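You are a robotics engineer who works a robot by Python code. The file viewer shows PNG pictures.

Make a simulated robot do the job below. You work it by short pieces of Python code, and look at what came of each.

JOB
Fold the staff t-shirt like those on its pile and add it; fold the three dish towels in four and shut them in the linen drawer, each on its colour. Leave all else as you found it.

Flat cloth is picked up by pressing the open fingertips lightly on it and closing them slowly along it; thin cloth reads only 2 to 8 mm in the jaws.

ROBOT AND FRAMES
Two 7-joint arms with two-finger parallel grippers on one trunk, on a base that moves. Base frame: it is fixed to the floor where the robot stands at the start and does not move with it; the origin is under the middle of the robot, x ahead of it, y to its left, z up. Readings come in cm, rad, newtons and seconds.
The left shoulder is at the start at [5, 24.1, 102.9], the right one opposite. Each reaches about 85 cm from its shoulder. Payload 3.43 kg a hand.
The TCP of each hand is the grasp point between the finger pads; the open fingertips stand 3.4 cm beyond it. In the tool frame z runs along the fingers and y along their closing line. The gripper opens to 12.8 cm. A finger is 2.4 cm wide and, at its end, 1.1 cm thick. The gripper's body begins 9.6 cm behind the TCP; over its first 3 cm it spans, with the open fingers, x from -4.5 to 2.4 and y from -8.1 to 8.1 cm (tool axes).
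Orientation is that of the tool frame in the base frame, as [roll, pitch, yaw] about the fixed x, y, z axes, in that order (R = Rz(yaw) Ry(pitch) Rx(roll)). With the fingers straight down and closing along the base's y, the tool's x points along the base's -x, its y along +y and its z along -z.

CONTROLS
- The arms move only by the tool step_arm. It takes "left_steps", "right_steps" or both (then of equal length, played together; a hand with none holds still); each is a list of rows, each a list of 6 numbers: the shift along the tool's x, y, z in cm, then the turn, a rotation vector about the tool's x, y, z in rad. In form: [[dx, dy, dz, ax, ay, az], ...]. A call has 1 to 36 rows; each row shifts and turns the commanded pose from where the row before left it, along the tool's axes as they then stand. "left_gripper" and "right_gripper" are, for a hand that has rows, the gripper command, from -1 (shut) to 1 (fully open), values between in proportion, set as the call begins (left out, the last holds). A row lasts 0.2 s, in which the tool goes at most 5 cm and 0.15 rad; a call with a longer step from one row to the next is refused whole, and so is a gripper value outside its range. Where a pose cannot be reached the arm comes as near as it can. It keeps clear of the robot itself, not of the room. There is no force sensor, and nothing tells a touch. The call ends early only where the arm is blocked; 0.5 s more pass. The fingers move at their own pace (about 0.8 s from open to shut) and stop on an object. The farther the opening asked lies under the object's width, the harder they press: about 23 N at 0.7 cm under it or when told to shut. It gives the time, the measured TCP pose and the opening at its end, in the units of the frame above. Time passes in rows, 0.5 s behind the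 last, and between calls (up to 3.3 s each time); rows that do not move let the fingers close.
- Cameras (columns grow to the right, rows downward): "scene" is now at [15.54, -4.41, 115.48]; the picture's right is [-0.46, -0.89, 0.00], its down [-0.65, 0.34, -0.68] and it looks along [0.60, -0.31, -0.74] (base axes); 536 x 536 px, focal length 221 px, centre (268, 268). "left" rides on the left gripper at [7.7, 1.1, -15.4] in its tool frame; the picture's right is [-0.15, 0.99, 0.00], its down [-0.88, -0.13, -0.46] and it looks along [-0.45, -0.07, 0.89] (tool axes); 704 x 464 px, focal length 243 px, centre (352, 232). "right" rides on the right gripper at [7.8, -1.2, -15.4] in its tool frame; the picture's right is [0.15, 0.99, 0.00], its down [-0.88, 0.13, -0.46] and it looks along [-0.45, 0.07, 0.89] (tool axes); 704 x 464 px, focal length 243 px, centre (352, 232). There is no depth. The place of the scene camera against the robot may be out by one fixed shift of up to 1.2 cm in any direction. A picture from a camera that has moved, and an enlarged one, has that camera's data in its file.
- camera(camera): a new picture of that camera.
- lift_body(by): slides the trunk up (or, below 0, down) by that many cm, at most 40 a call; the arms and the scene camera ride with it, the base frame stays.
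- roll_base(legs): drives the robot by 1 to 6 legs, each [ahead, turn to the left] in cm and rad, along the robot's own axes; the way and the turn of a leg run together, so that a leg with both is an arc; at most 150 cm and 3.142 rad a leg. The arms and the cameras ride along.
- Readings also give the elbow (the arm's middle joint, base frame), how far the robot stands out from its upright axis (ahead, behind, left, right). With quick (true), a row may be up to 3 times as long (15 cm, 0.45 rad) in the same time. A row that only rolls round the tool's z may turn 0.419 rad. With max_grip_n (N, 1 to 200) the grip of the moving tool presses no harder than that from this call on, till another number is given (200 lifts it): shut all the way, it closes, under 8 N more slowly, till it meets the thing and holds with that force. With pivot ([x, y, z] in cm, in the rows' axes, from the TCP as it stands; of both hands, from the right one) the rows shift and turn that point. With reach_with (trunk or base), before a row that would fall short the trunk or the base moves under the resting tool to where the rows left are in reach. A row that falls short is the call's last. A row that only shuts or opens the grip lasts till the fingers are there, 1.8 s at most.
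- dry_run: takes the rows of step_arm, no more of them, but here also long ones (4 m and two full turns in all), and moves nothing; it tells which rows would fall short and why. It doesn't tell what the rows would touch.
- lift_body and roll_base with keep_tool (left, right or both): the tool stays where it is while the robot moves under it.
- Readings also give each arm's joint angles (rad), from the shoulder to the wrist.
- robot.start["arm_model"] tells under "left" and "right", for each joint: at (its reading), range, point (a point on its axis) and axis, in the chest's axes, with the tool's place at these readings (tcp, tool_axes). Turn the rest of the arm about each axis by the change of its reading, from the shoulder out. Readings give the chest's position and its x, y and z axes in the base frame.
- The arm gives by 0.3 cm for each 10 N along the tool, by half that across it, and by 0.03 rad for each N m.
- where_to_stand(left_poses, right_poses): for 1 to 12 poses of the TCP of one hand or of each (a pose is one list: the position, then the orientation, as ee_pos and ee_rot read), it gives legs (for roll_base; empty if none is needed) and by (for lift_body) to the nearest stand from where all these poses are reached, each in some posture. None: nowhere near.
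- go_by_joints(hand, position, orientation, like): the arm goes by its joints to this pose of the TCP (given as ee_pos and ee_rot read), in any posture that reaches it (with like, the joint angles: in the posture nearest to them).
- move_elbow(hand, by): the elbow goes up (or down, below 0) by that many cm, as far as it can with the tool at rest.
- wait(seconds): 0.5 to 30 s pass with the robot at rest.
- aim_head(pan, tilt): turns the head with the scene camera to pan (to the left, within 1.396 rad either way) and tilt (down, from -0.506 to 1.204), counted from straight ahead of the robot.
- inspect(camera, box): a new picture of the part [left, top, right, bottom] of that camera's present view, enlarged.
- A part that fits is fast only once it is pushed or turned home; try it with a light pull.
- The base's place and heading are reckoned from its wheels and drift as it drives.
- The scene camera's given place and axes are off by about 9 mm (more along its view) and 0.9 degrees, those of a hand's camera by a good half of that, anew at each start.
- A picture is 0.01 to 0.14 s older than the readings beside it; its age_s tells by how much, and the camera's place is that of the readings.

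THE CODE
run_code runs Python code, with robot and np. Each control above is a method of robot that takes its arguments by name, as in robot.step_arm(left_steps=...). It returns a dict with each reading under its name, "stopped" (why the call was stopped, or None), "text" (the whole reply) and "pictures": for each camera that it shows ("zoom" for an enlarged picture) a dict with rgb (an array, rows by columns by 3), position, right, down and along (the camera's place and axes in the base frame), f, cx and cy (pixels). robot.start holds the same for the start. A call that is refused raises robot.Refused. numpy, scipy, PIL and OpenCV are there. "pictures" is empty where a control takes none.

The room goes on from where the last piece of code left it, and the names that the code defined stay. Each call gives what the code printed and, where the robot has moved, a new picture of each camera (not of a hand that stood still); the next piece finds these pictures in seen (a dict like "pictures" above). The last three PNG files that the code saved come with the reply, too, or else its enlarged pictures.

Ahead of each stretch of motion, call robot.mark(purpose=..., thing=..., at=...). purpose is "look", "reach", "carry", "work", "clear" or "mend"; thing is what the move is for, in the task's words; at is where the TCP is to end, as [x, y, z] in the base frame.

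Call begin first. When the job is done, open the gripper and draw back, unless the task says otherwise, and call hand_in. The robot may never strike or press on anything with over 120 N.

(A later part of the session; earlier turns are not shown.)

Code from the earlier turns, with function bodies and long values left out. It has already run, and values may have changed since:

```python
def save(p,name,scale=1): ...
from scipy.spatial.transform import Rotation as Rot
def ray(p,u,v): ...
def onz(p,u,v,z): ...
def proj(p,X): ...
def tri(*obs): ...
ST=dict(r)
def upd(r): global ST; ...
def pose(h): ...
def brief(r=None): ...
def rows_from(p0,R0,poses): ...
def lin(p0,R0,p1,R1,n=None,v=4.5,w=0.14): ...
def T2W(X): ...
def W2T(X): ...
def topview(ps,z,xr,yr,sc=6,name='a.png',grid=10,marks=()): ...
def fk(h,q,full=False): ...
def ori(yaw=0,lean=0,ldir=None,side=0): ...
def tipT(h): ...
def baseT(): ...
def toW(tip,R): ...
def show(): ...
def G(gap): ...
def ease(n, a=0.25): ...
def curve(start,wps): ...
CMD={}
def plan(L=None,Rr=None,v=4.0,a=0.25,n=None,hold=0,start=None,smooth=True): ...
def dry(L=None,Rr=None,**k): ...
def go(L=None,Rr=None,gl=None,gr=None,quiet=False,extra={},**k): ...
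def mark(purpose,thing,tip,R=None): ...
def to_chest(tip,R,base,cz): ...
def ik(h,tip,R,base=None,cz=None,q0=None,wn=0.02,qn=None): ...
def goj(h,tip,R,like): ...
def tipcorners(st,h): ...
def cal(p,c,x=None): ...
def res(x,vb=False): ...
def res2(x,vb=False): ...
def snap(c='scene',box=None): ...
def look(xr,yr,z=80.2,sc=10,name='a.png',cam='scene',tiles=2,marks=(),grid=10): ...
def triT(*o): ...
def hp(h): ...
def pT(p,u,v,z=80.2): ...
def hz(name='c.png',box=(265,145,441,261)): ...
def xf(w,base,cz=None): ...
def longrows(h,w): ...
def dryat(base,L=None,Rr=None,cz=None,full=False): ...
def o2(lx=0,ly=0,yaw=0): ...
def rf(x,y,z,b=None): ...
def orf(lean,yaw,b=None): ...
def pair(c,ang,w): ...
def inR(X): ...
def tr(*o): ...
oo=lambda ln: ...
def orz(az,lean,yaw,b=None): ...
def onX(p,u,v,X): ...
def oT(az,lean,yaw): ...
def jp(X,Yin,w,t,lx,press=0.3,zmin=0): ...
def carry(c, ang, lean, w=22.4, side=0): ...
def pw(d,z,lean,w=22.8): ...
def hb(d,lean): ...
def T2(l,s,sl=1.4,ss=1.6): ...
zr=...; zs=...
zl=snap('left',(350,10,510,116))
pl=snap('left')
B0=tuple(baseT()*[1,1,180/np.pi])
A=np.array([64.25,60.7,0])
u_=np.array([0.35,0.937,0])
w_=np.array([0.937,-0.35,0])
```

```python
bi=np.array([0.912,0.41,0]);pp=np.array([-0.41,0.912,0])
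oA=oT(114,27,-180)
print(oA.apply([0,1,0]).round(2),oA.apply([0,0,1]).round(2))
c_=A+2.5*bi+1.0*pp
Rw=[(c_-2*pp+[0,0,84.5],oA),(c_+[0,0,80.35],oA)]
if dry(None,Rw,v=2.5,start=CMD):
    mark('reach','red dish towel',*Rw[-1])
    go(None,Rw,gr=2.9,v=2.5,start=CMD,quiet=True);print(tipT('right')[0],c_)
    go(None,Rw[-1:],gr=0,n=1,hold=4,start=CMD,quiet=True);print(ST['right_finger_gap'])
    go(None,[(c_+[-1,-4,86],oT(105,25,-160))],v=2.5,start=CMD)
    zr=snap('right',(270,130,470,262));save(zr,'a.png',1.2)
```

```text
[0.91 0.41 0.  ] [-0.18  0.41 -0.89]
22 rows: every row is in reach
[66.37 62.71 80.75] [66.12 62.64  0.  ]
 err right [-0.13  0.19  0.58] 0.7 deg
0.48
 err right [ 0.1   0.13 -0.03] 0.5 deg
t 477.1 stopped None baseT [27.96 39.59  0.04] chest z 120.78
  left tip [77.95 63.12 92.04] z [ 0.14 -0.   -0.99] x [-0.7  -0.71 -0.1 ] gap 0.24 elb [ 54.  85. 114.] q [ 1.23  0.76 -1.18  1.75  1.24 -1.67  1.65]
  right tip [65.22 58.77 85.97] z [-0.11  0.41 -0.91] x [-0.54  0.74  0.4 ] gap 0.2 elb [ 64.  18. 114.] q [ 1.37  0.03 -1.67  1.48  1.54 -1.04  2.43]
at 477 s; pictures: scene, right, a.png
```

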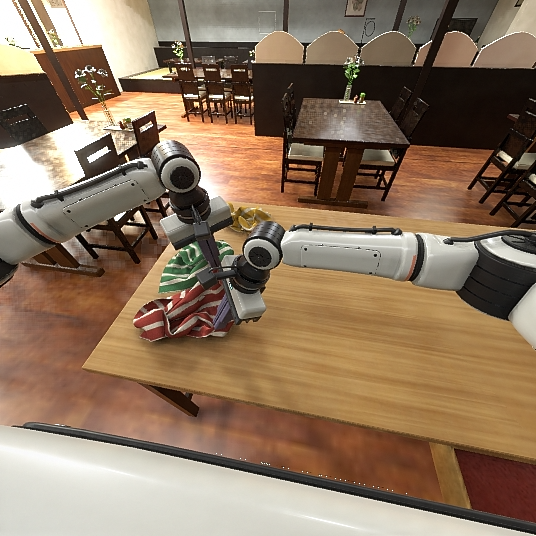

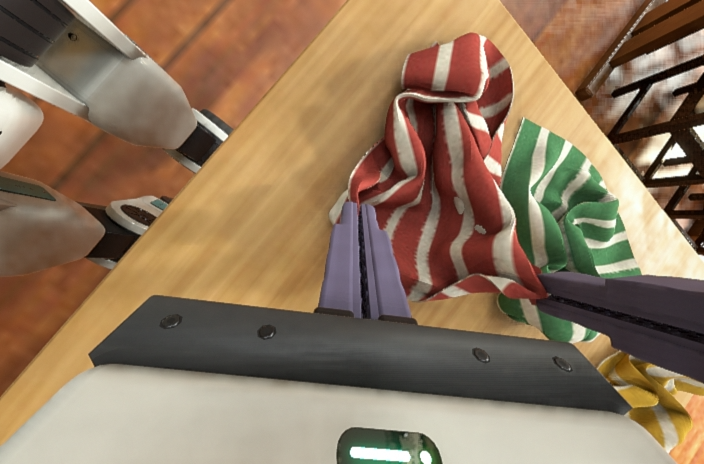

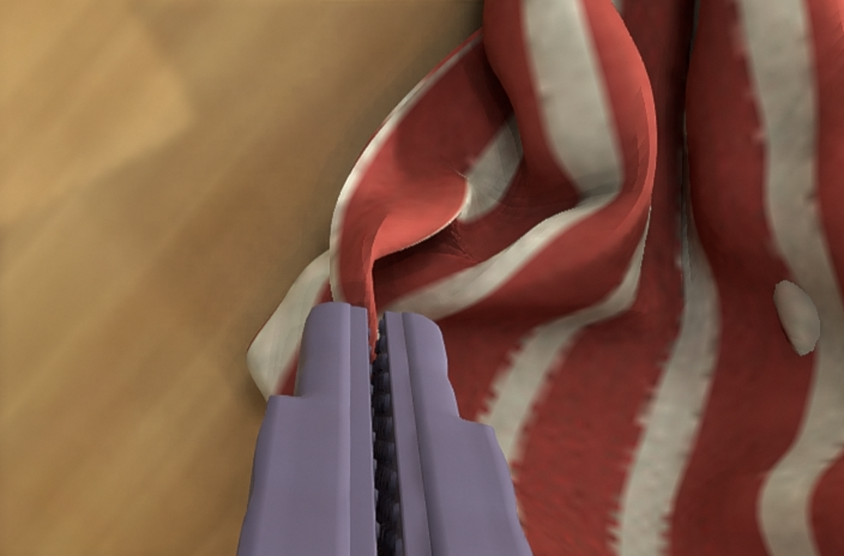

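```python
Lw=[([79,59,101],ori(60,8,0)),([76,52,116],ori(80,15,0)),([72,46,128],o2(25,0,90))]
Rw=[([66,46,97],oT(95,18,-95)),([69,32,114],o2(12,8,55)),([72,22,128],o2(25,0,90))]
if dry(Lw,Rw,v=4,start=CMD):
    mark('work','red dish towel',*Rw[-1])
    go(Lw,Rw,v=4,start=CMD,hold=3)
    p=snap('scene');save(p,'a.png',1.6)
```

```text
24 rows: every row is in reach
 err left [-0.08  0.07  0.06] 0.3 deg
 err right [-0.13 -0.03 -0.02] 0.1 deg
t 482.6 stopped None baseT [27.96 39.59  0.04] chest z 120.75
  left tip [ 71.92  46.07 128.06] z [ 0.43 -0.   -0.9 ] x [-0. -1.  0.] gap 0.24 elb [ 52.  74. 142.] q [ 2.39  0.34 -1.52  1.56  1.94 -1.73  2.79]
  right tip [ 71.87  21.97 127.98] z [ 0.42 -0.   -0.91] x [-0. -1.  0.] gap 0.2 elb [ 51.  -3. 139.] q [ 2.42  0.74 -1.54  1.77  1.93 -1.83 -0.46]
at 483 s; pictures: scene, right, left, a.png
```

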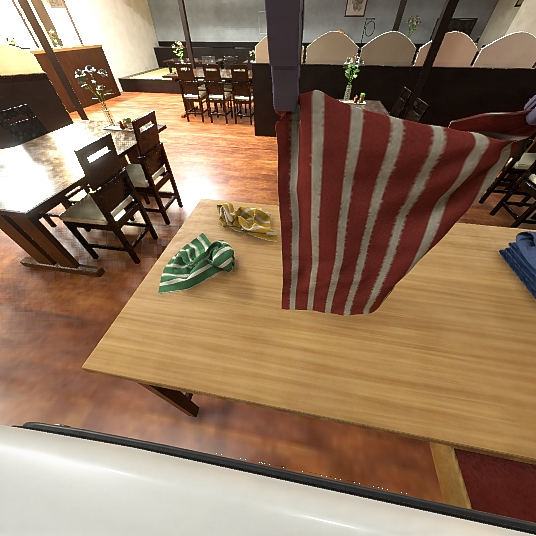

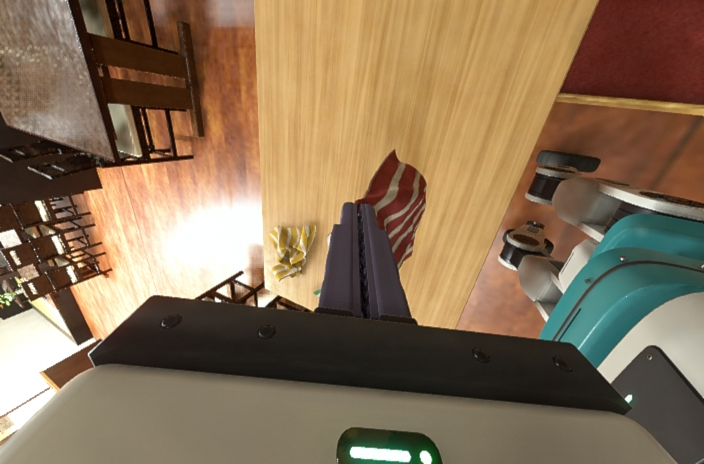

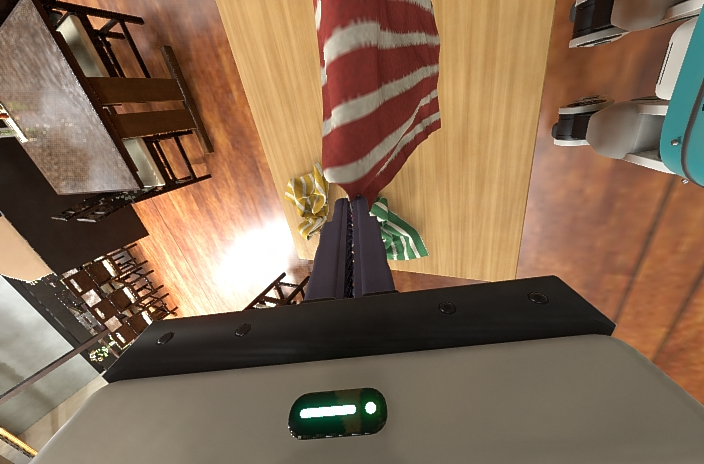

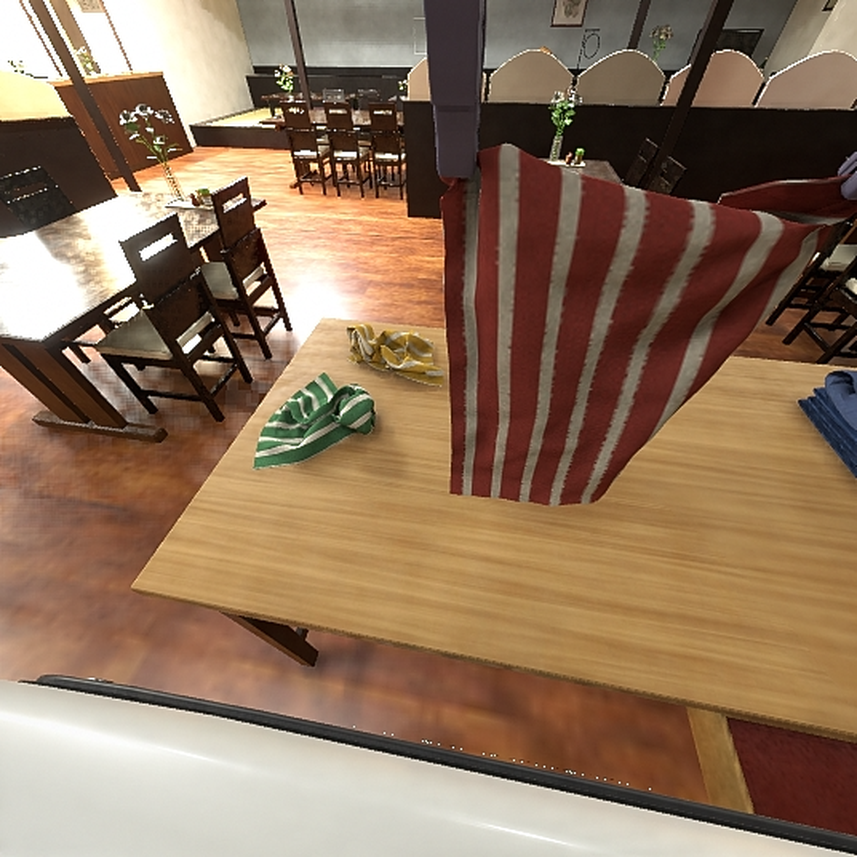

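```python
zs=snap('scene',(416,60,536,180));save(zs,'a.png',1.5)
zr=snap('right',(300,130,460,280));save(zr,'b.png',1.3)
zl=snap('left',(290,0,470,150));save(zl,'c.png',1.2)
pr=snap('right');pl=snap('left')
print('bottom left',triT((p,451/1.6,493/1.6),(pl,440,127)))
```

```text
bottom left (array([69.87, 44.7 , 90.88]), [0.33, 0.33])
at 484 s; pictures: a.png, b.png, c.png
```

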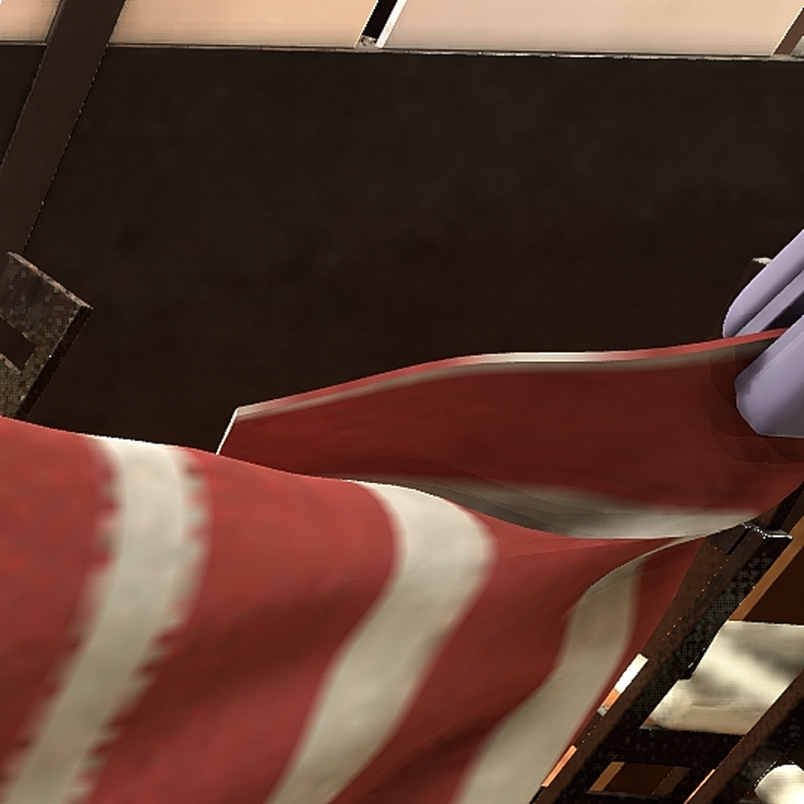

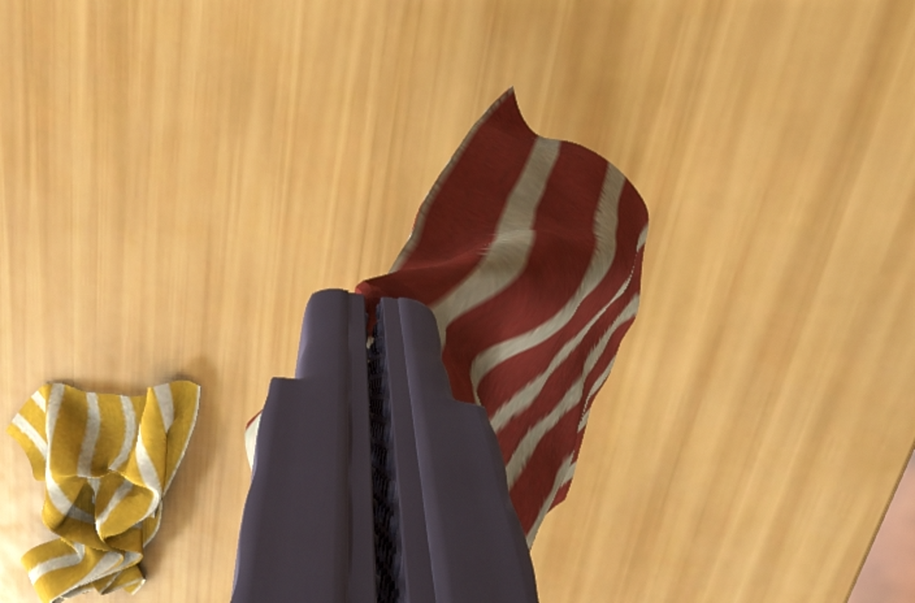

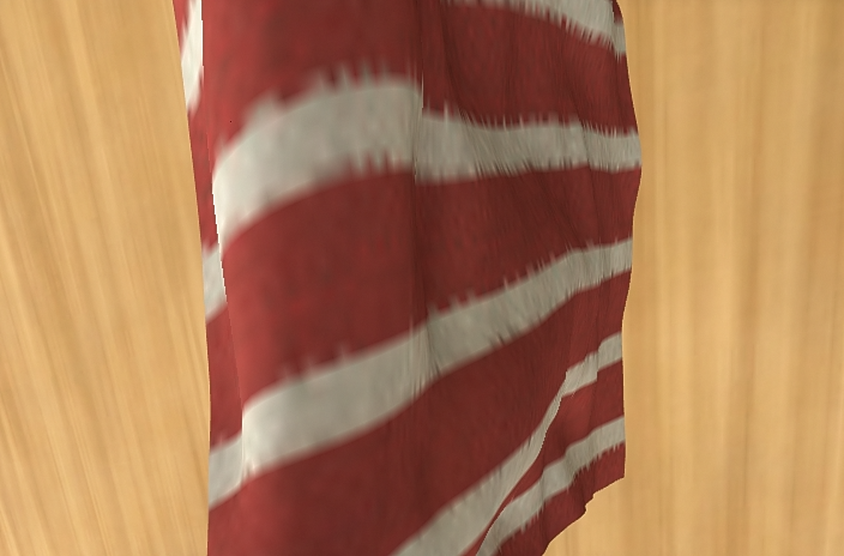

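```python
Lw=[([73,45,131],o2(27,0,90)),([74,44,133],o2(30,0,90))]
Rw=[([71,20,126],o2(20,10,90)),([71,24,113],o2(5,45,90))]
if dry(Lw,Rw,v=3.5,start=CMD):
    mark('mend','red dish towel',*Rw[-1])
    go(None,[CMD['right']],gr=6,n=1,hold=1,start=CMD,quiet=True)
    go(Lw,Rw,v=3.5,start=CMD,hold=5)
    p=snap('scene');save(p,'a.png',1.6)
```

```text
9 rows: every row is in reach
 err left [-0.09  0.01  0.08] 0.4 deg
 err right [-0.1  -0.05 -0.24] 0.3 deg
t 488.4 stopped None baseT [27.96 39.59  0.04] chest z 120.75
  left tip [ 73.91  44.01 133.08] z [ 0.5   0.   -0.87] x [-0.   -1.   -0.01] gap 0.24 elb [ 50.  70. 145.] q [ 2.48  0.23 -1.57  1.37  1.93 -1.71  2.7 ]
  right tip [ 70.9   23.95 112.76] z [ 0.09  0.7  -0.71] x [-0.   -0.71 -0.7 ] gap 5.94 elb [ 45. -13. 124.] q [ 1.9   1.28 -1.58  1.94  2.29 -1.22 -0.83]
at 489 s; pictures: scene, right, left, a.png
```

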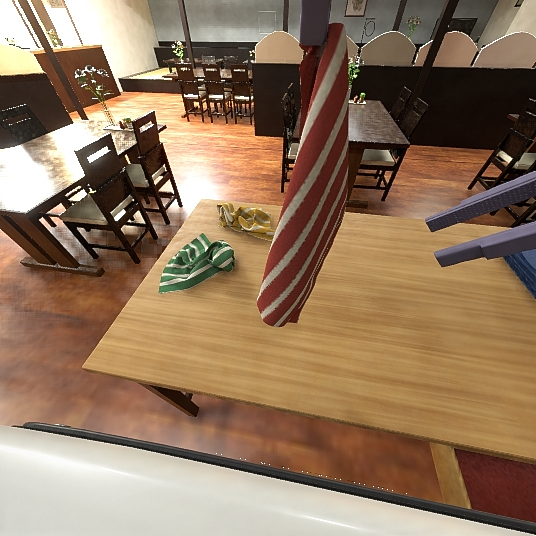

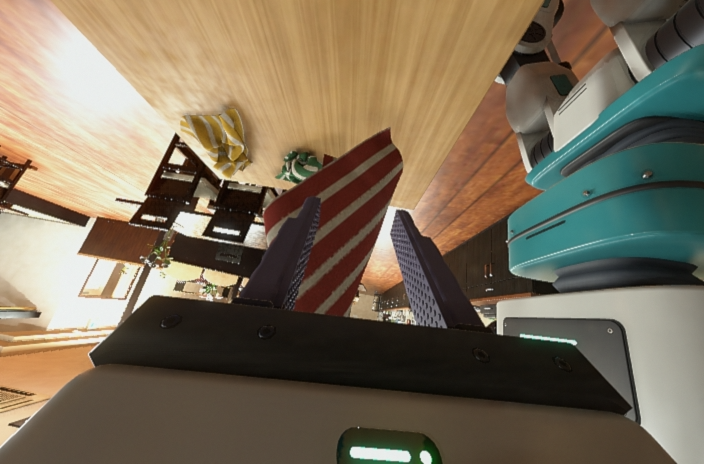

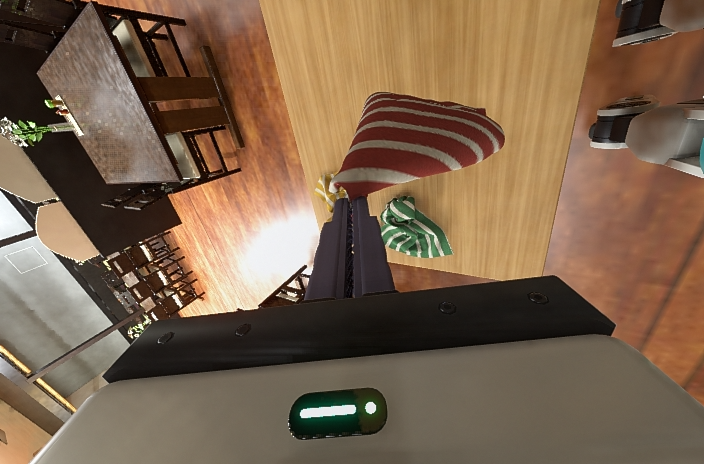

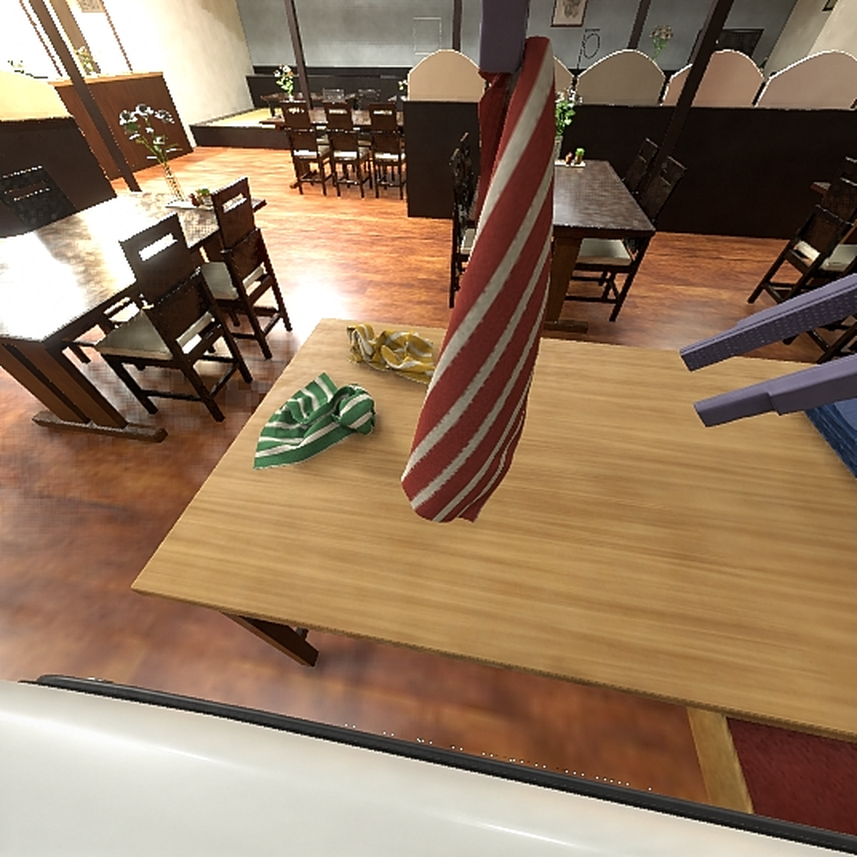

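```python
Lw=[([75,44,133],o2(24,0,25)),([76,44,133],o2(22,0,-45))]
if dry(Lw,None,v=5,start=CMD):
    mark('mend','red dish towel',*Lw[-1])
    go(Lw,None,v=5,start=CMD,hold=5)
    p=snap('scene');save(p,'a.png',1.6)
```

```text
20 rows: every row is in reach
 err left [-0.   -0.02 -0.02] 0.2 deg
t 497.4 stopped None baseT [27.96 39.59  0.04] chest z 120.76
  left tip [ 76.    43.98 132.98] z [ 0.37 -0.   -0.93] x [-0.66  0.71 -0.27] gap 0.24 elb [ 53.  67. 143.] q [ 2.38  0.13 -1.5   1.09  1.91 -1.85  0.21]
  right tip [ 70.89  23.96 112.76] z [ 0.09  0.7  -0.71] x [-0.   -0.71 -0.7 ] gap 5.94 elb [ 45. -13. 124.] q [ 1.9   1.28 -1.58  1.94  2.29 -1.22 -0.83]
at 498 s; pictures: scene, left, a.png
```

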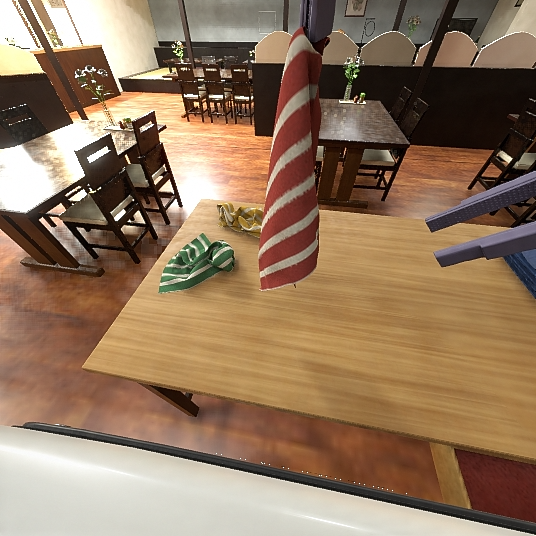

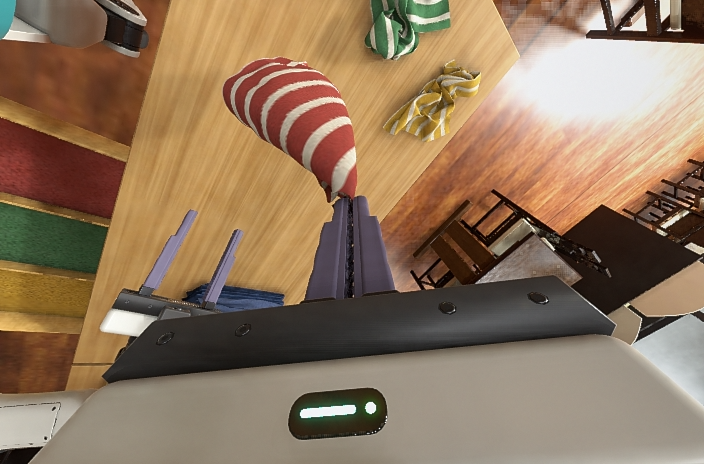

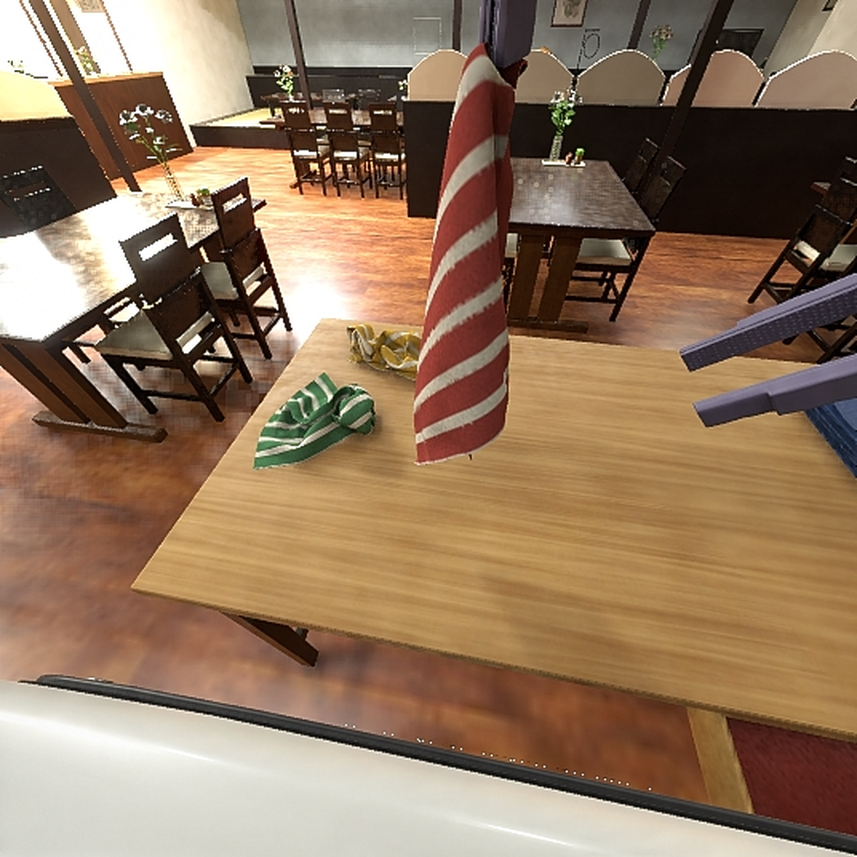

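```python
pr=snap('right');save(pr,'a.png',1.3)
zr=snap('right',(240,100,440,320));save(zr,'b.png',1.4)
zs=snap('scene',(235,170,365,300));save(zs,'c.png',1.3)
```

```text
at 499 s; pictures: a.png, b.png, c.png
```

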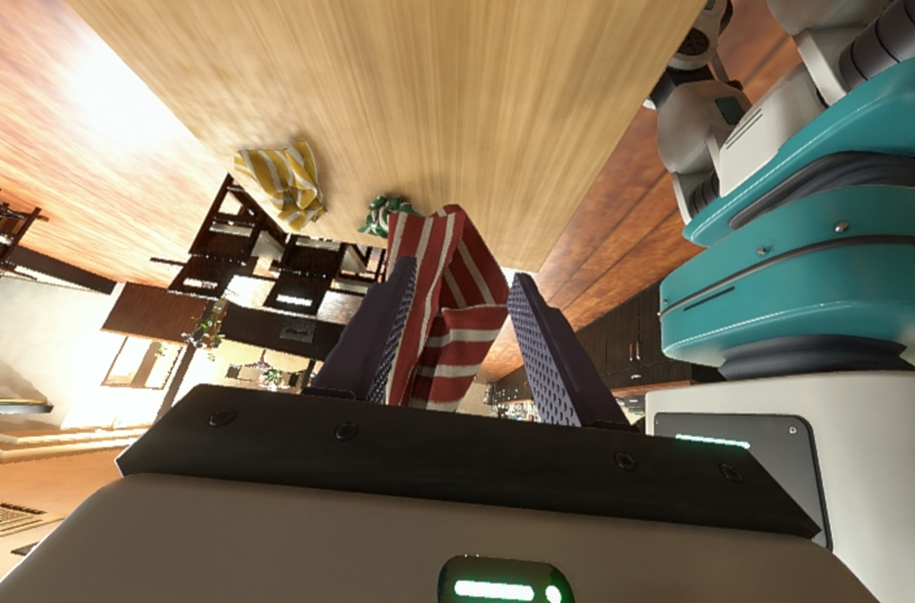

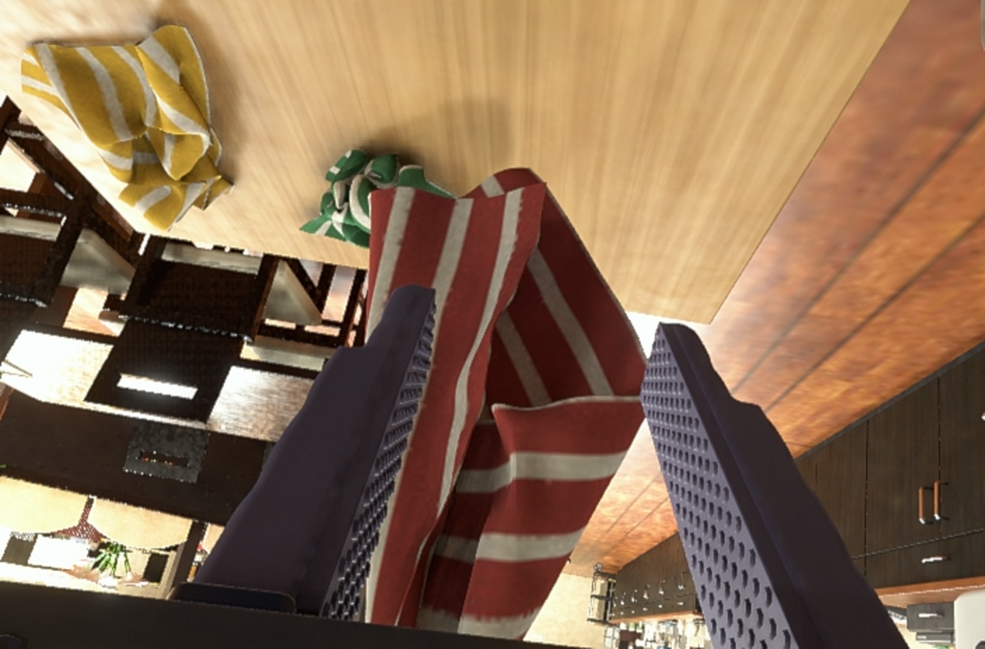

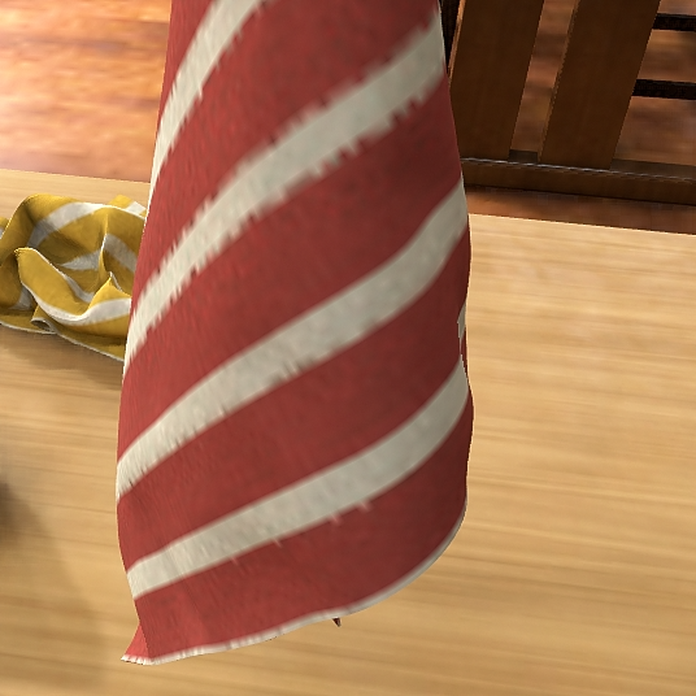

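```python
print('C',triT((zs,338/1.3,625/1.3),(zr,546/1.4,183/1.4)))
print('D',triT((zs,122/1.3,658/1.3),(zr,528/1.4,169/1.4)))
zl=snap('left',(215,45,375,215));save(zl,'a.png',1.4)
C=triT((zs,338/1.3,625/1.3),(zr,546/1.4,183/1.4))[0]
print(proj(zl,T2W(C))*1.4)
o,d=ray(zr,375/1.4,192/1.4);o=W2T(o);d=W2T(d)
for t_ in (24,28,32,36,40): P_=o+d/np.linalg.norm(d)*t_;print(P_,np.linalg.norm(P_-C).round(1),np.linalg.norm(P_-tipT('left')[0]).round(1))
```

```text
C (array([72.6 , 41.57, 96.04]), [0.03, 0.03])
D (array([74.58, 51.18, 88.46]), [0.04, 0.04])
[404.77 216.46]
[ 77.08  25.45 108.63] 20.9 30.6
[ 78.12  28.73 106.6 ] 17.5 30.5
[ 79.16  32.02 104.56] 14.4 31.0
[ 80.19  35.3  102.53] 11.8 31.9
[ 81.23  38.59 100.49] 10.2 33.3
at 499 s; pictures: a.png
```

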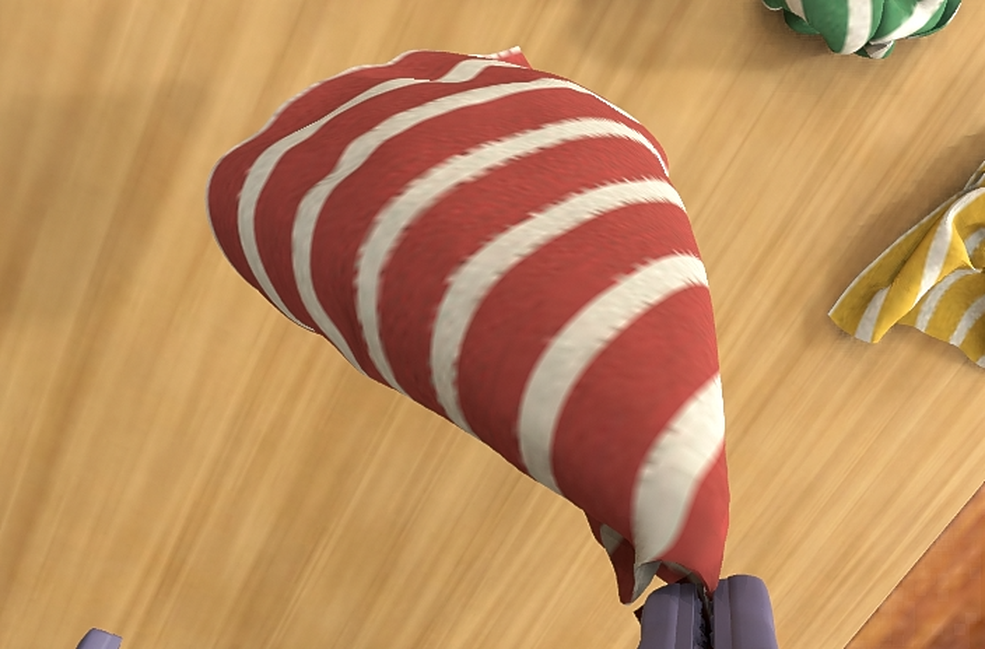

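```python
oG=oT(38,80,0);print(oG.apply(np.eye(3)).round(2))
tg=np.array([75.4,42.2,97.4]);zd=oG.apply([0,0,1])
Rw=[([68,30,104],oT(62,62,0)),(tg-6.5*zd,oG)]
if dry(None,Rw+[(tg,oG)],v=3.5,start=CMD):
    mark('reach','red dish towel',tg,oG)
    go(None,Rw,gr=6,v=3.5,start=CMD)
    zr=snap('right',(240,80,480,300));save(zr,'b.png',1.3)
    zs=snap('scene',(245,200,365,320));save(zs,'c.png',1.3)
```

```text
[[-0.14 -0.11 -0.98]
 [-0.62  0.79  0.  ]
 [ 0.78  0.61 -0.17]]
13 rows: right hand would fall short: row 7, 8, 9, 10 (row 7: joint 4 at its end (1 is at the shoulder); short by 2.1 cm and 0.105 rad; another posture of the arm reaches the last pose; with reach_with the robot looks for a place from which the rows are in reach)
at 499 s; pictures: scene
```

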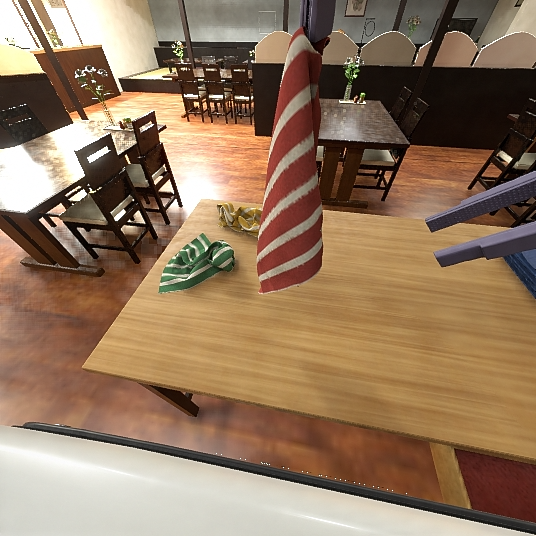

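```python
tg=np.array([88.2,42.1,97.4])
Lw=[([82,44,133],o2(23,0,-35)),([88,44,133],o2(24,0,-25))]
Rw=[([75,29,105],oT(62,62,0)),(tg-9*zd,oG)]
if dry(Lw+Lw[-1:],Rw+[(tg,oG)],v=3.5,start=CMD):
    mark('reach','red dish towel',tg,oG)
    go(Lw,Rw,gr=6,v=3.0,start=CMD,hold=5)
    zr=snap('right',(240,80,480,300));save(zr,'b.png',1.3)
    zs=snap('scene',(255,160,375,280));save(zs,'c.png',1.3)
```

```text
14 rows: left hand would fall short: row 9, 10 (row 9: the arm would meet the robot's body; short by 0.3 cm and 0.0 rad; no clear posture reaches the last pose from here; it does with the base 10.0 cm ahead and 0.0 to the left; it does with the tool turned by [-0.157, -0.209, -0.052] rad about the base axes; with reach_with the robot looks for a place from which the rows are in reach)
at 499 s; pictures: scene
```

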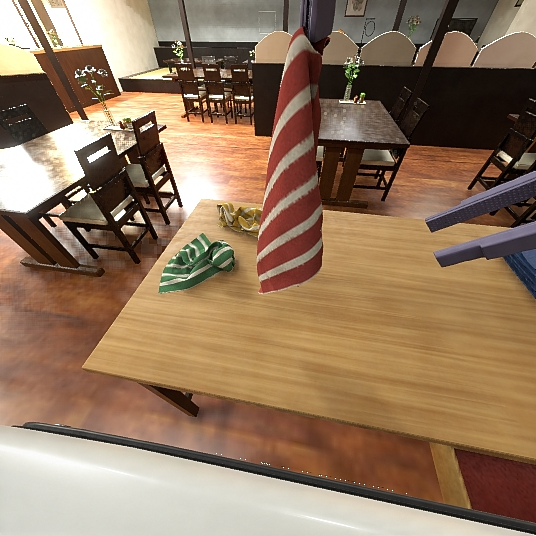

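```python
Lw=[([82,44.5,132],o2(28,-3,-35)),([88,45,131],o2(34,-6,-25))]
tg=np.array([88.2,43.1,95.4])
Rw=[([75,29,104],oT(62,62,0)),(tg-9*zd,oG)]
if dry(Lw+Lw[-1:],Rw+[(tg,oG)],v=3.5,start=CMD):
    mark('reach','red dish towel',tg,oG)
    go(Lw,Rw,gr=6,v=3.0,start=CMD,hold=5)
    zr=snap('right',(240,80,480,300));save(zr,'b.png',1.3)
    zs=snap('scene',(255,160,375,280));save(zs,'c.png',1.3)
```

```text
14 rows: every row is in reach
 err left [ 0.01  0.02 -0.03] 0.3 deg
 err right [-0.09  0.07 -0.09] 0.1 deg
t 502.8 stopped None baseT [27.96 39.59  0.04] chest z 120.8
  left tip [ 88.01  45.02 130.97] z [ 0.56 -0.09 -0.82] x [-0.75  0.37 -0.55] gap 0.24 elb [ 56.  68. 140.] q [ 2.26  0.18 -1.58  1.06  1.72 -1.53  0.47]
  right tip [81.12 37.71 96.88] z [ 0.78  0.61 -0.17] x [-0.14 -0.11 -0.98] gap 5.94 elb [ 47.  -6. 102.] q [ 0.53  0.84 -1.09  2.14 -0.34 -0.54  1.22]
at 504 s; pictures: scene, right, left, b.png, c.png
```

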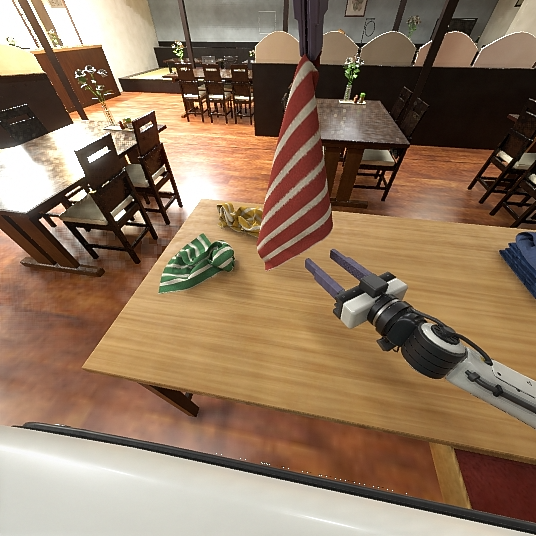

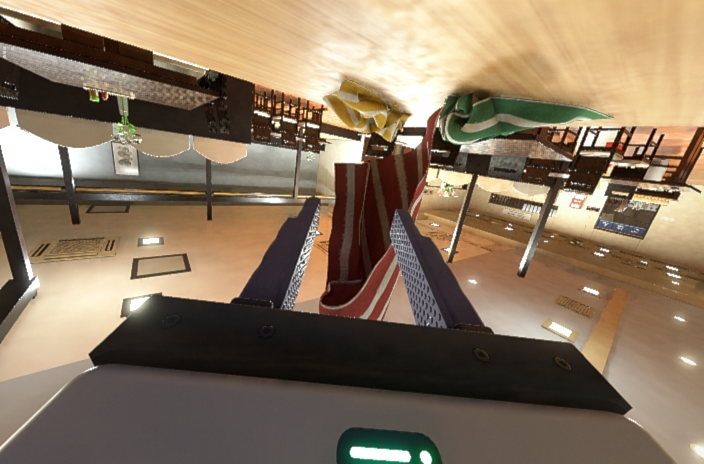

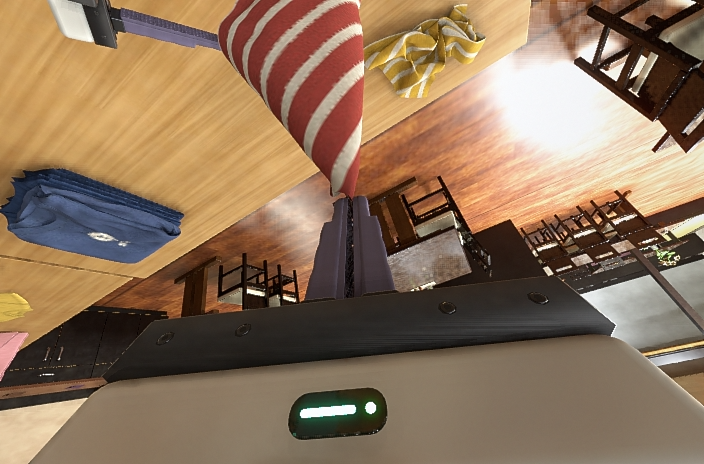

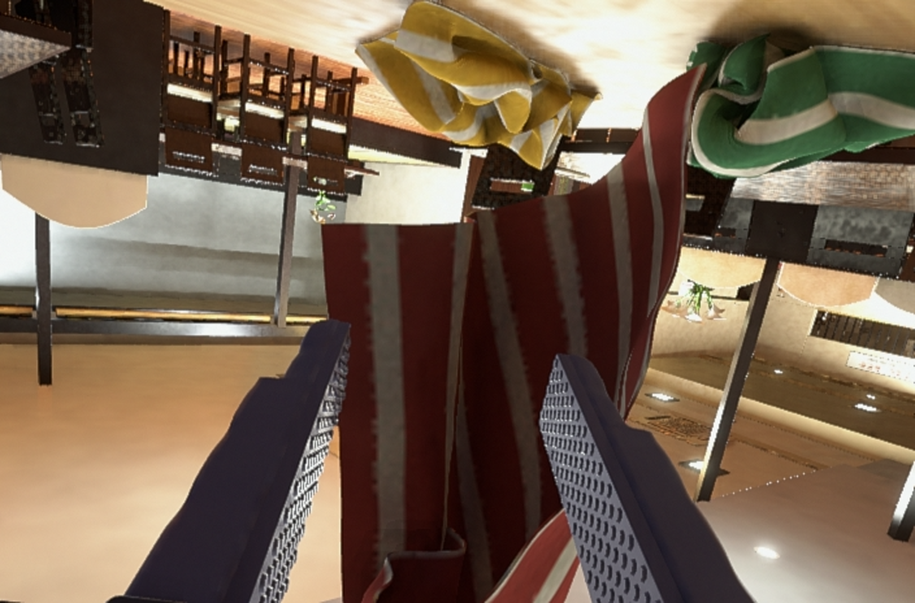

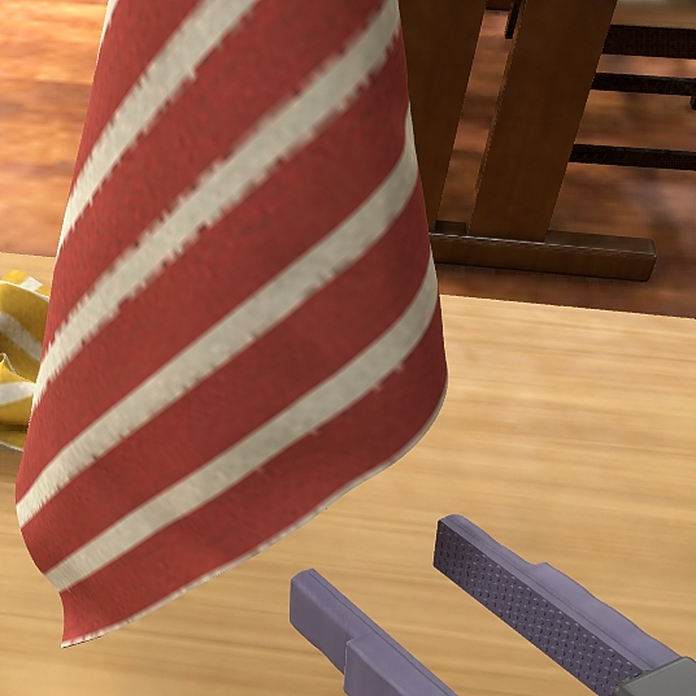

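```python
zr2=snap('right',(240,80,480,300));print(np.abs(zr2['rgb'].astype(int)-zr['rgb']).mean())
def onS(p,u,v,c,r):
    o,d=ray(p,u,v);o=W2T(o);d=W2T(d);d=d/np.linalg.norm(d);f=o-c;b_=f@d;D=b_*b_-(f@f-r*r)
    return [o+d*(-b_+s_*np.sqrt(max(D,0))) for s_ in (-1,1)]
H=tipT('left')[0]
o,d=ray(zr,322/1.3,224/1.3);o=W2T(o);d=W2T(d);d/=np.linalg.norm(d)
o2_,d2=ray(zr,462/1.3,224/1.3);d2=W2T(d2);d2/=np.linalg.norm(d2)
for t_ in (24,27,30,33,36): print((o+d*t_).round(1),np.linalg.norm(o+d*t_-H).round(1),(o+d2*t_).round(1),(np.linalg.norm(d-d2)*t_).round(1))
print('D',triT((zs,62/1.3,647/1.3),(zr,706/1.3,63/1.3)))
save(zr2,'b.png',1.3)
```

```text
6.161609358672936
[87.7 36.6 93.6] 38.3 [84.9 40.5 92.9] 4.8
[90.3 38.1 93.7] 38.0 [87.1 42.5 92.9] 5.4
[92.9 39.7 93.8] 37.9 [89.4 44.5 92.9] 6.0
[95.4 41.2 93.9] 38.0 [91.6 46.5 92.9] 6.6
[98.  42.7 94. ] 38.4 [93.9 48.5 92.9] 7.2
D (array([84.23, 51.39, 85.29]), [0.33, 0.33])
at 507 s; pictures: b.png
```

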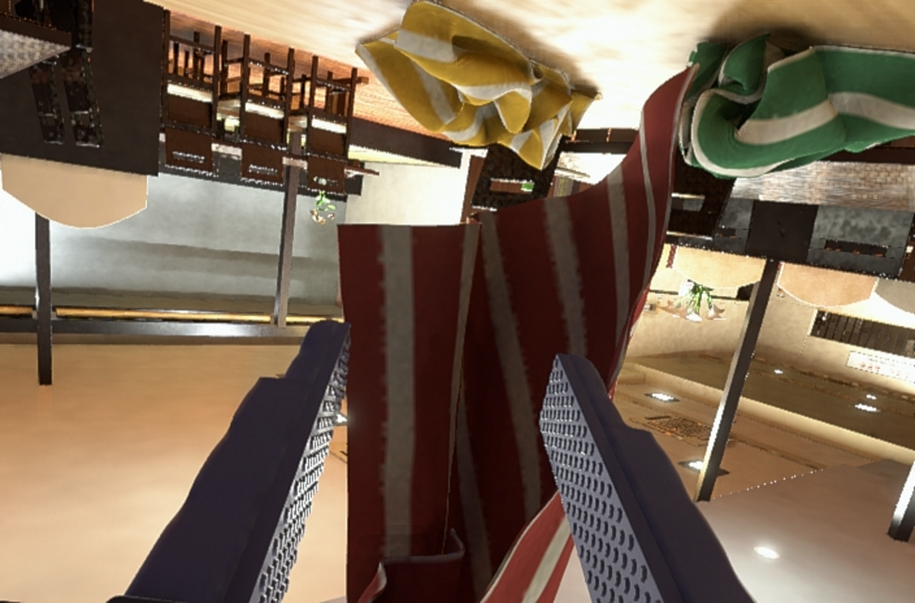

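```python
RL=CMD['left'][1];oG=oT(62,80,0);zd=oG.apply([0,0,1])
Lw=[([85,47,131],Rot.from_euler('z',-30,degrees=True)*RL),([82,48,131],Rot.from_euler('z',-60,degrees=True)*RL)]
tg=np.array([77.6,45.7,95])
Rw=[([76,34.5,96.8],oT(50,80,0)),(tg-12*zd,oG)]
if dry(Lw+Lw[-1:],Rw+[(tg,oG)],v=3,start=CMD):
    go(Lw,Rw,v=2.6,start=CMD,hold=6)
    zr=snap('right',(240,80,480,300));save(zr,'b.png',1.3)
    zs=snap('scene',(235,180,355,300));save(zs,'c.png',1.3)
```

```text
17 rows: every row is in reach
 err left [-0.   -0.09  0.11] 0.3 deg
 err right [-0.17  0.01 -0.13] 0.2 deg
t 510.8 stopped None baseT [27.96 39.59  0.04] chest z 120.75
  left tip [ 82.    47.91 131.11] z [ 0.21 -0.52 -0.83] x [-0.06  0.84 -0.54] gap 0.23 elb [ 57.  76. 135.] q [ 2.08  0.42 -1.32  1.03  2.06 -1.66 -0.66]
  right tip [71.88 35.27 96.96] z [ 0.46  0.87 -0.18] x [-0.08 -0.16 -0.98] gap 5.94 elb [ 42. -12. 109.] q [ 0.45  1.17 -1.03  2.18 -0.37  0.08  1.31]
at 512 s; pictures: scene, right, left, b.png, c.png
```

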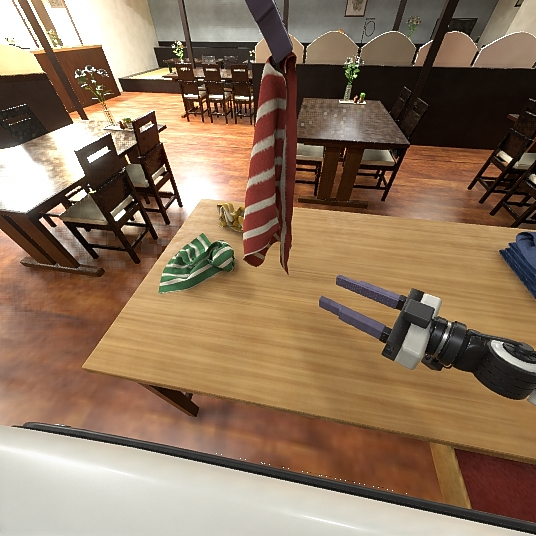

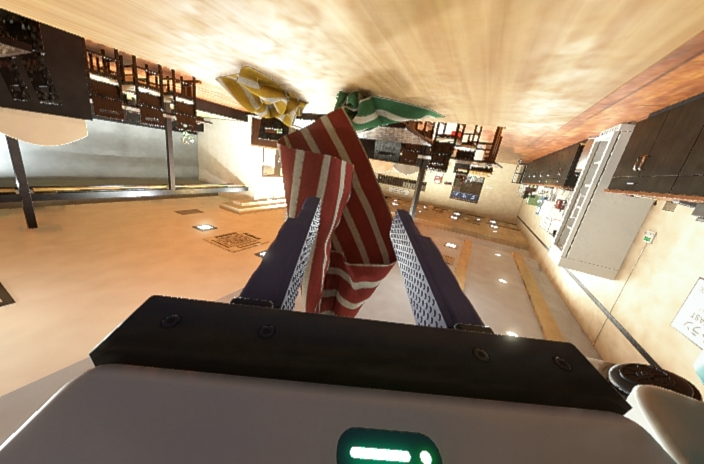

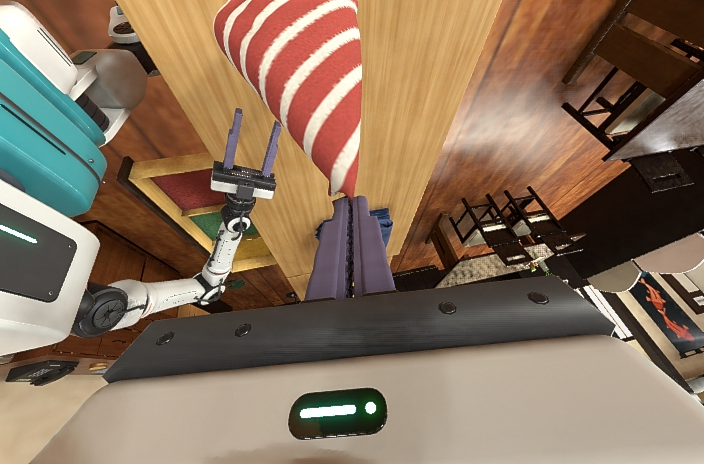

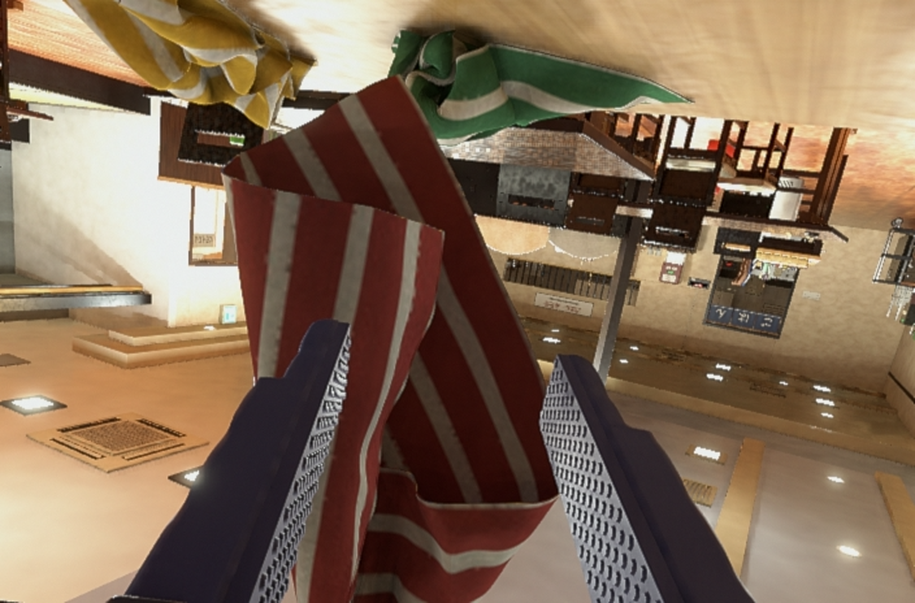

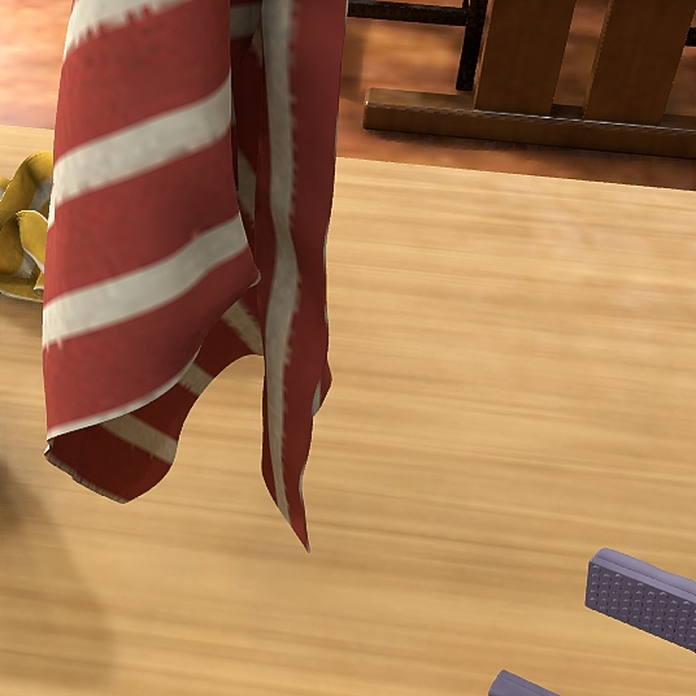

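```python
print('C',triT((zs,309/1.3,552/1.3),(zr,444/1.3,232/1.3)))
print('s1',triT((zs,288/1.3,520/1.3),(zr,414/1.3,221/1.3)))
print('s2',triT((zs,263/1.3,468/1.3),(zr,364/1.3,205/1.3)))
zs=snap('scene',(235,180,355,300));zr=snap('right',(240,80,480,300));save(zr,'b.png',1.3);save(zs,'c.png',1.3)
```

```text
C (array([77.4 , 44.23, 93.54]), [0.07, 0.07])
s1 (array([79.41, 45.34, 93.22]), [0.05, 0.05])
s2 (array([82.95, 46.86, 92.73]), [0.26, 0.26])
at 513 s; pictures: b.png, c.png
```

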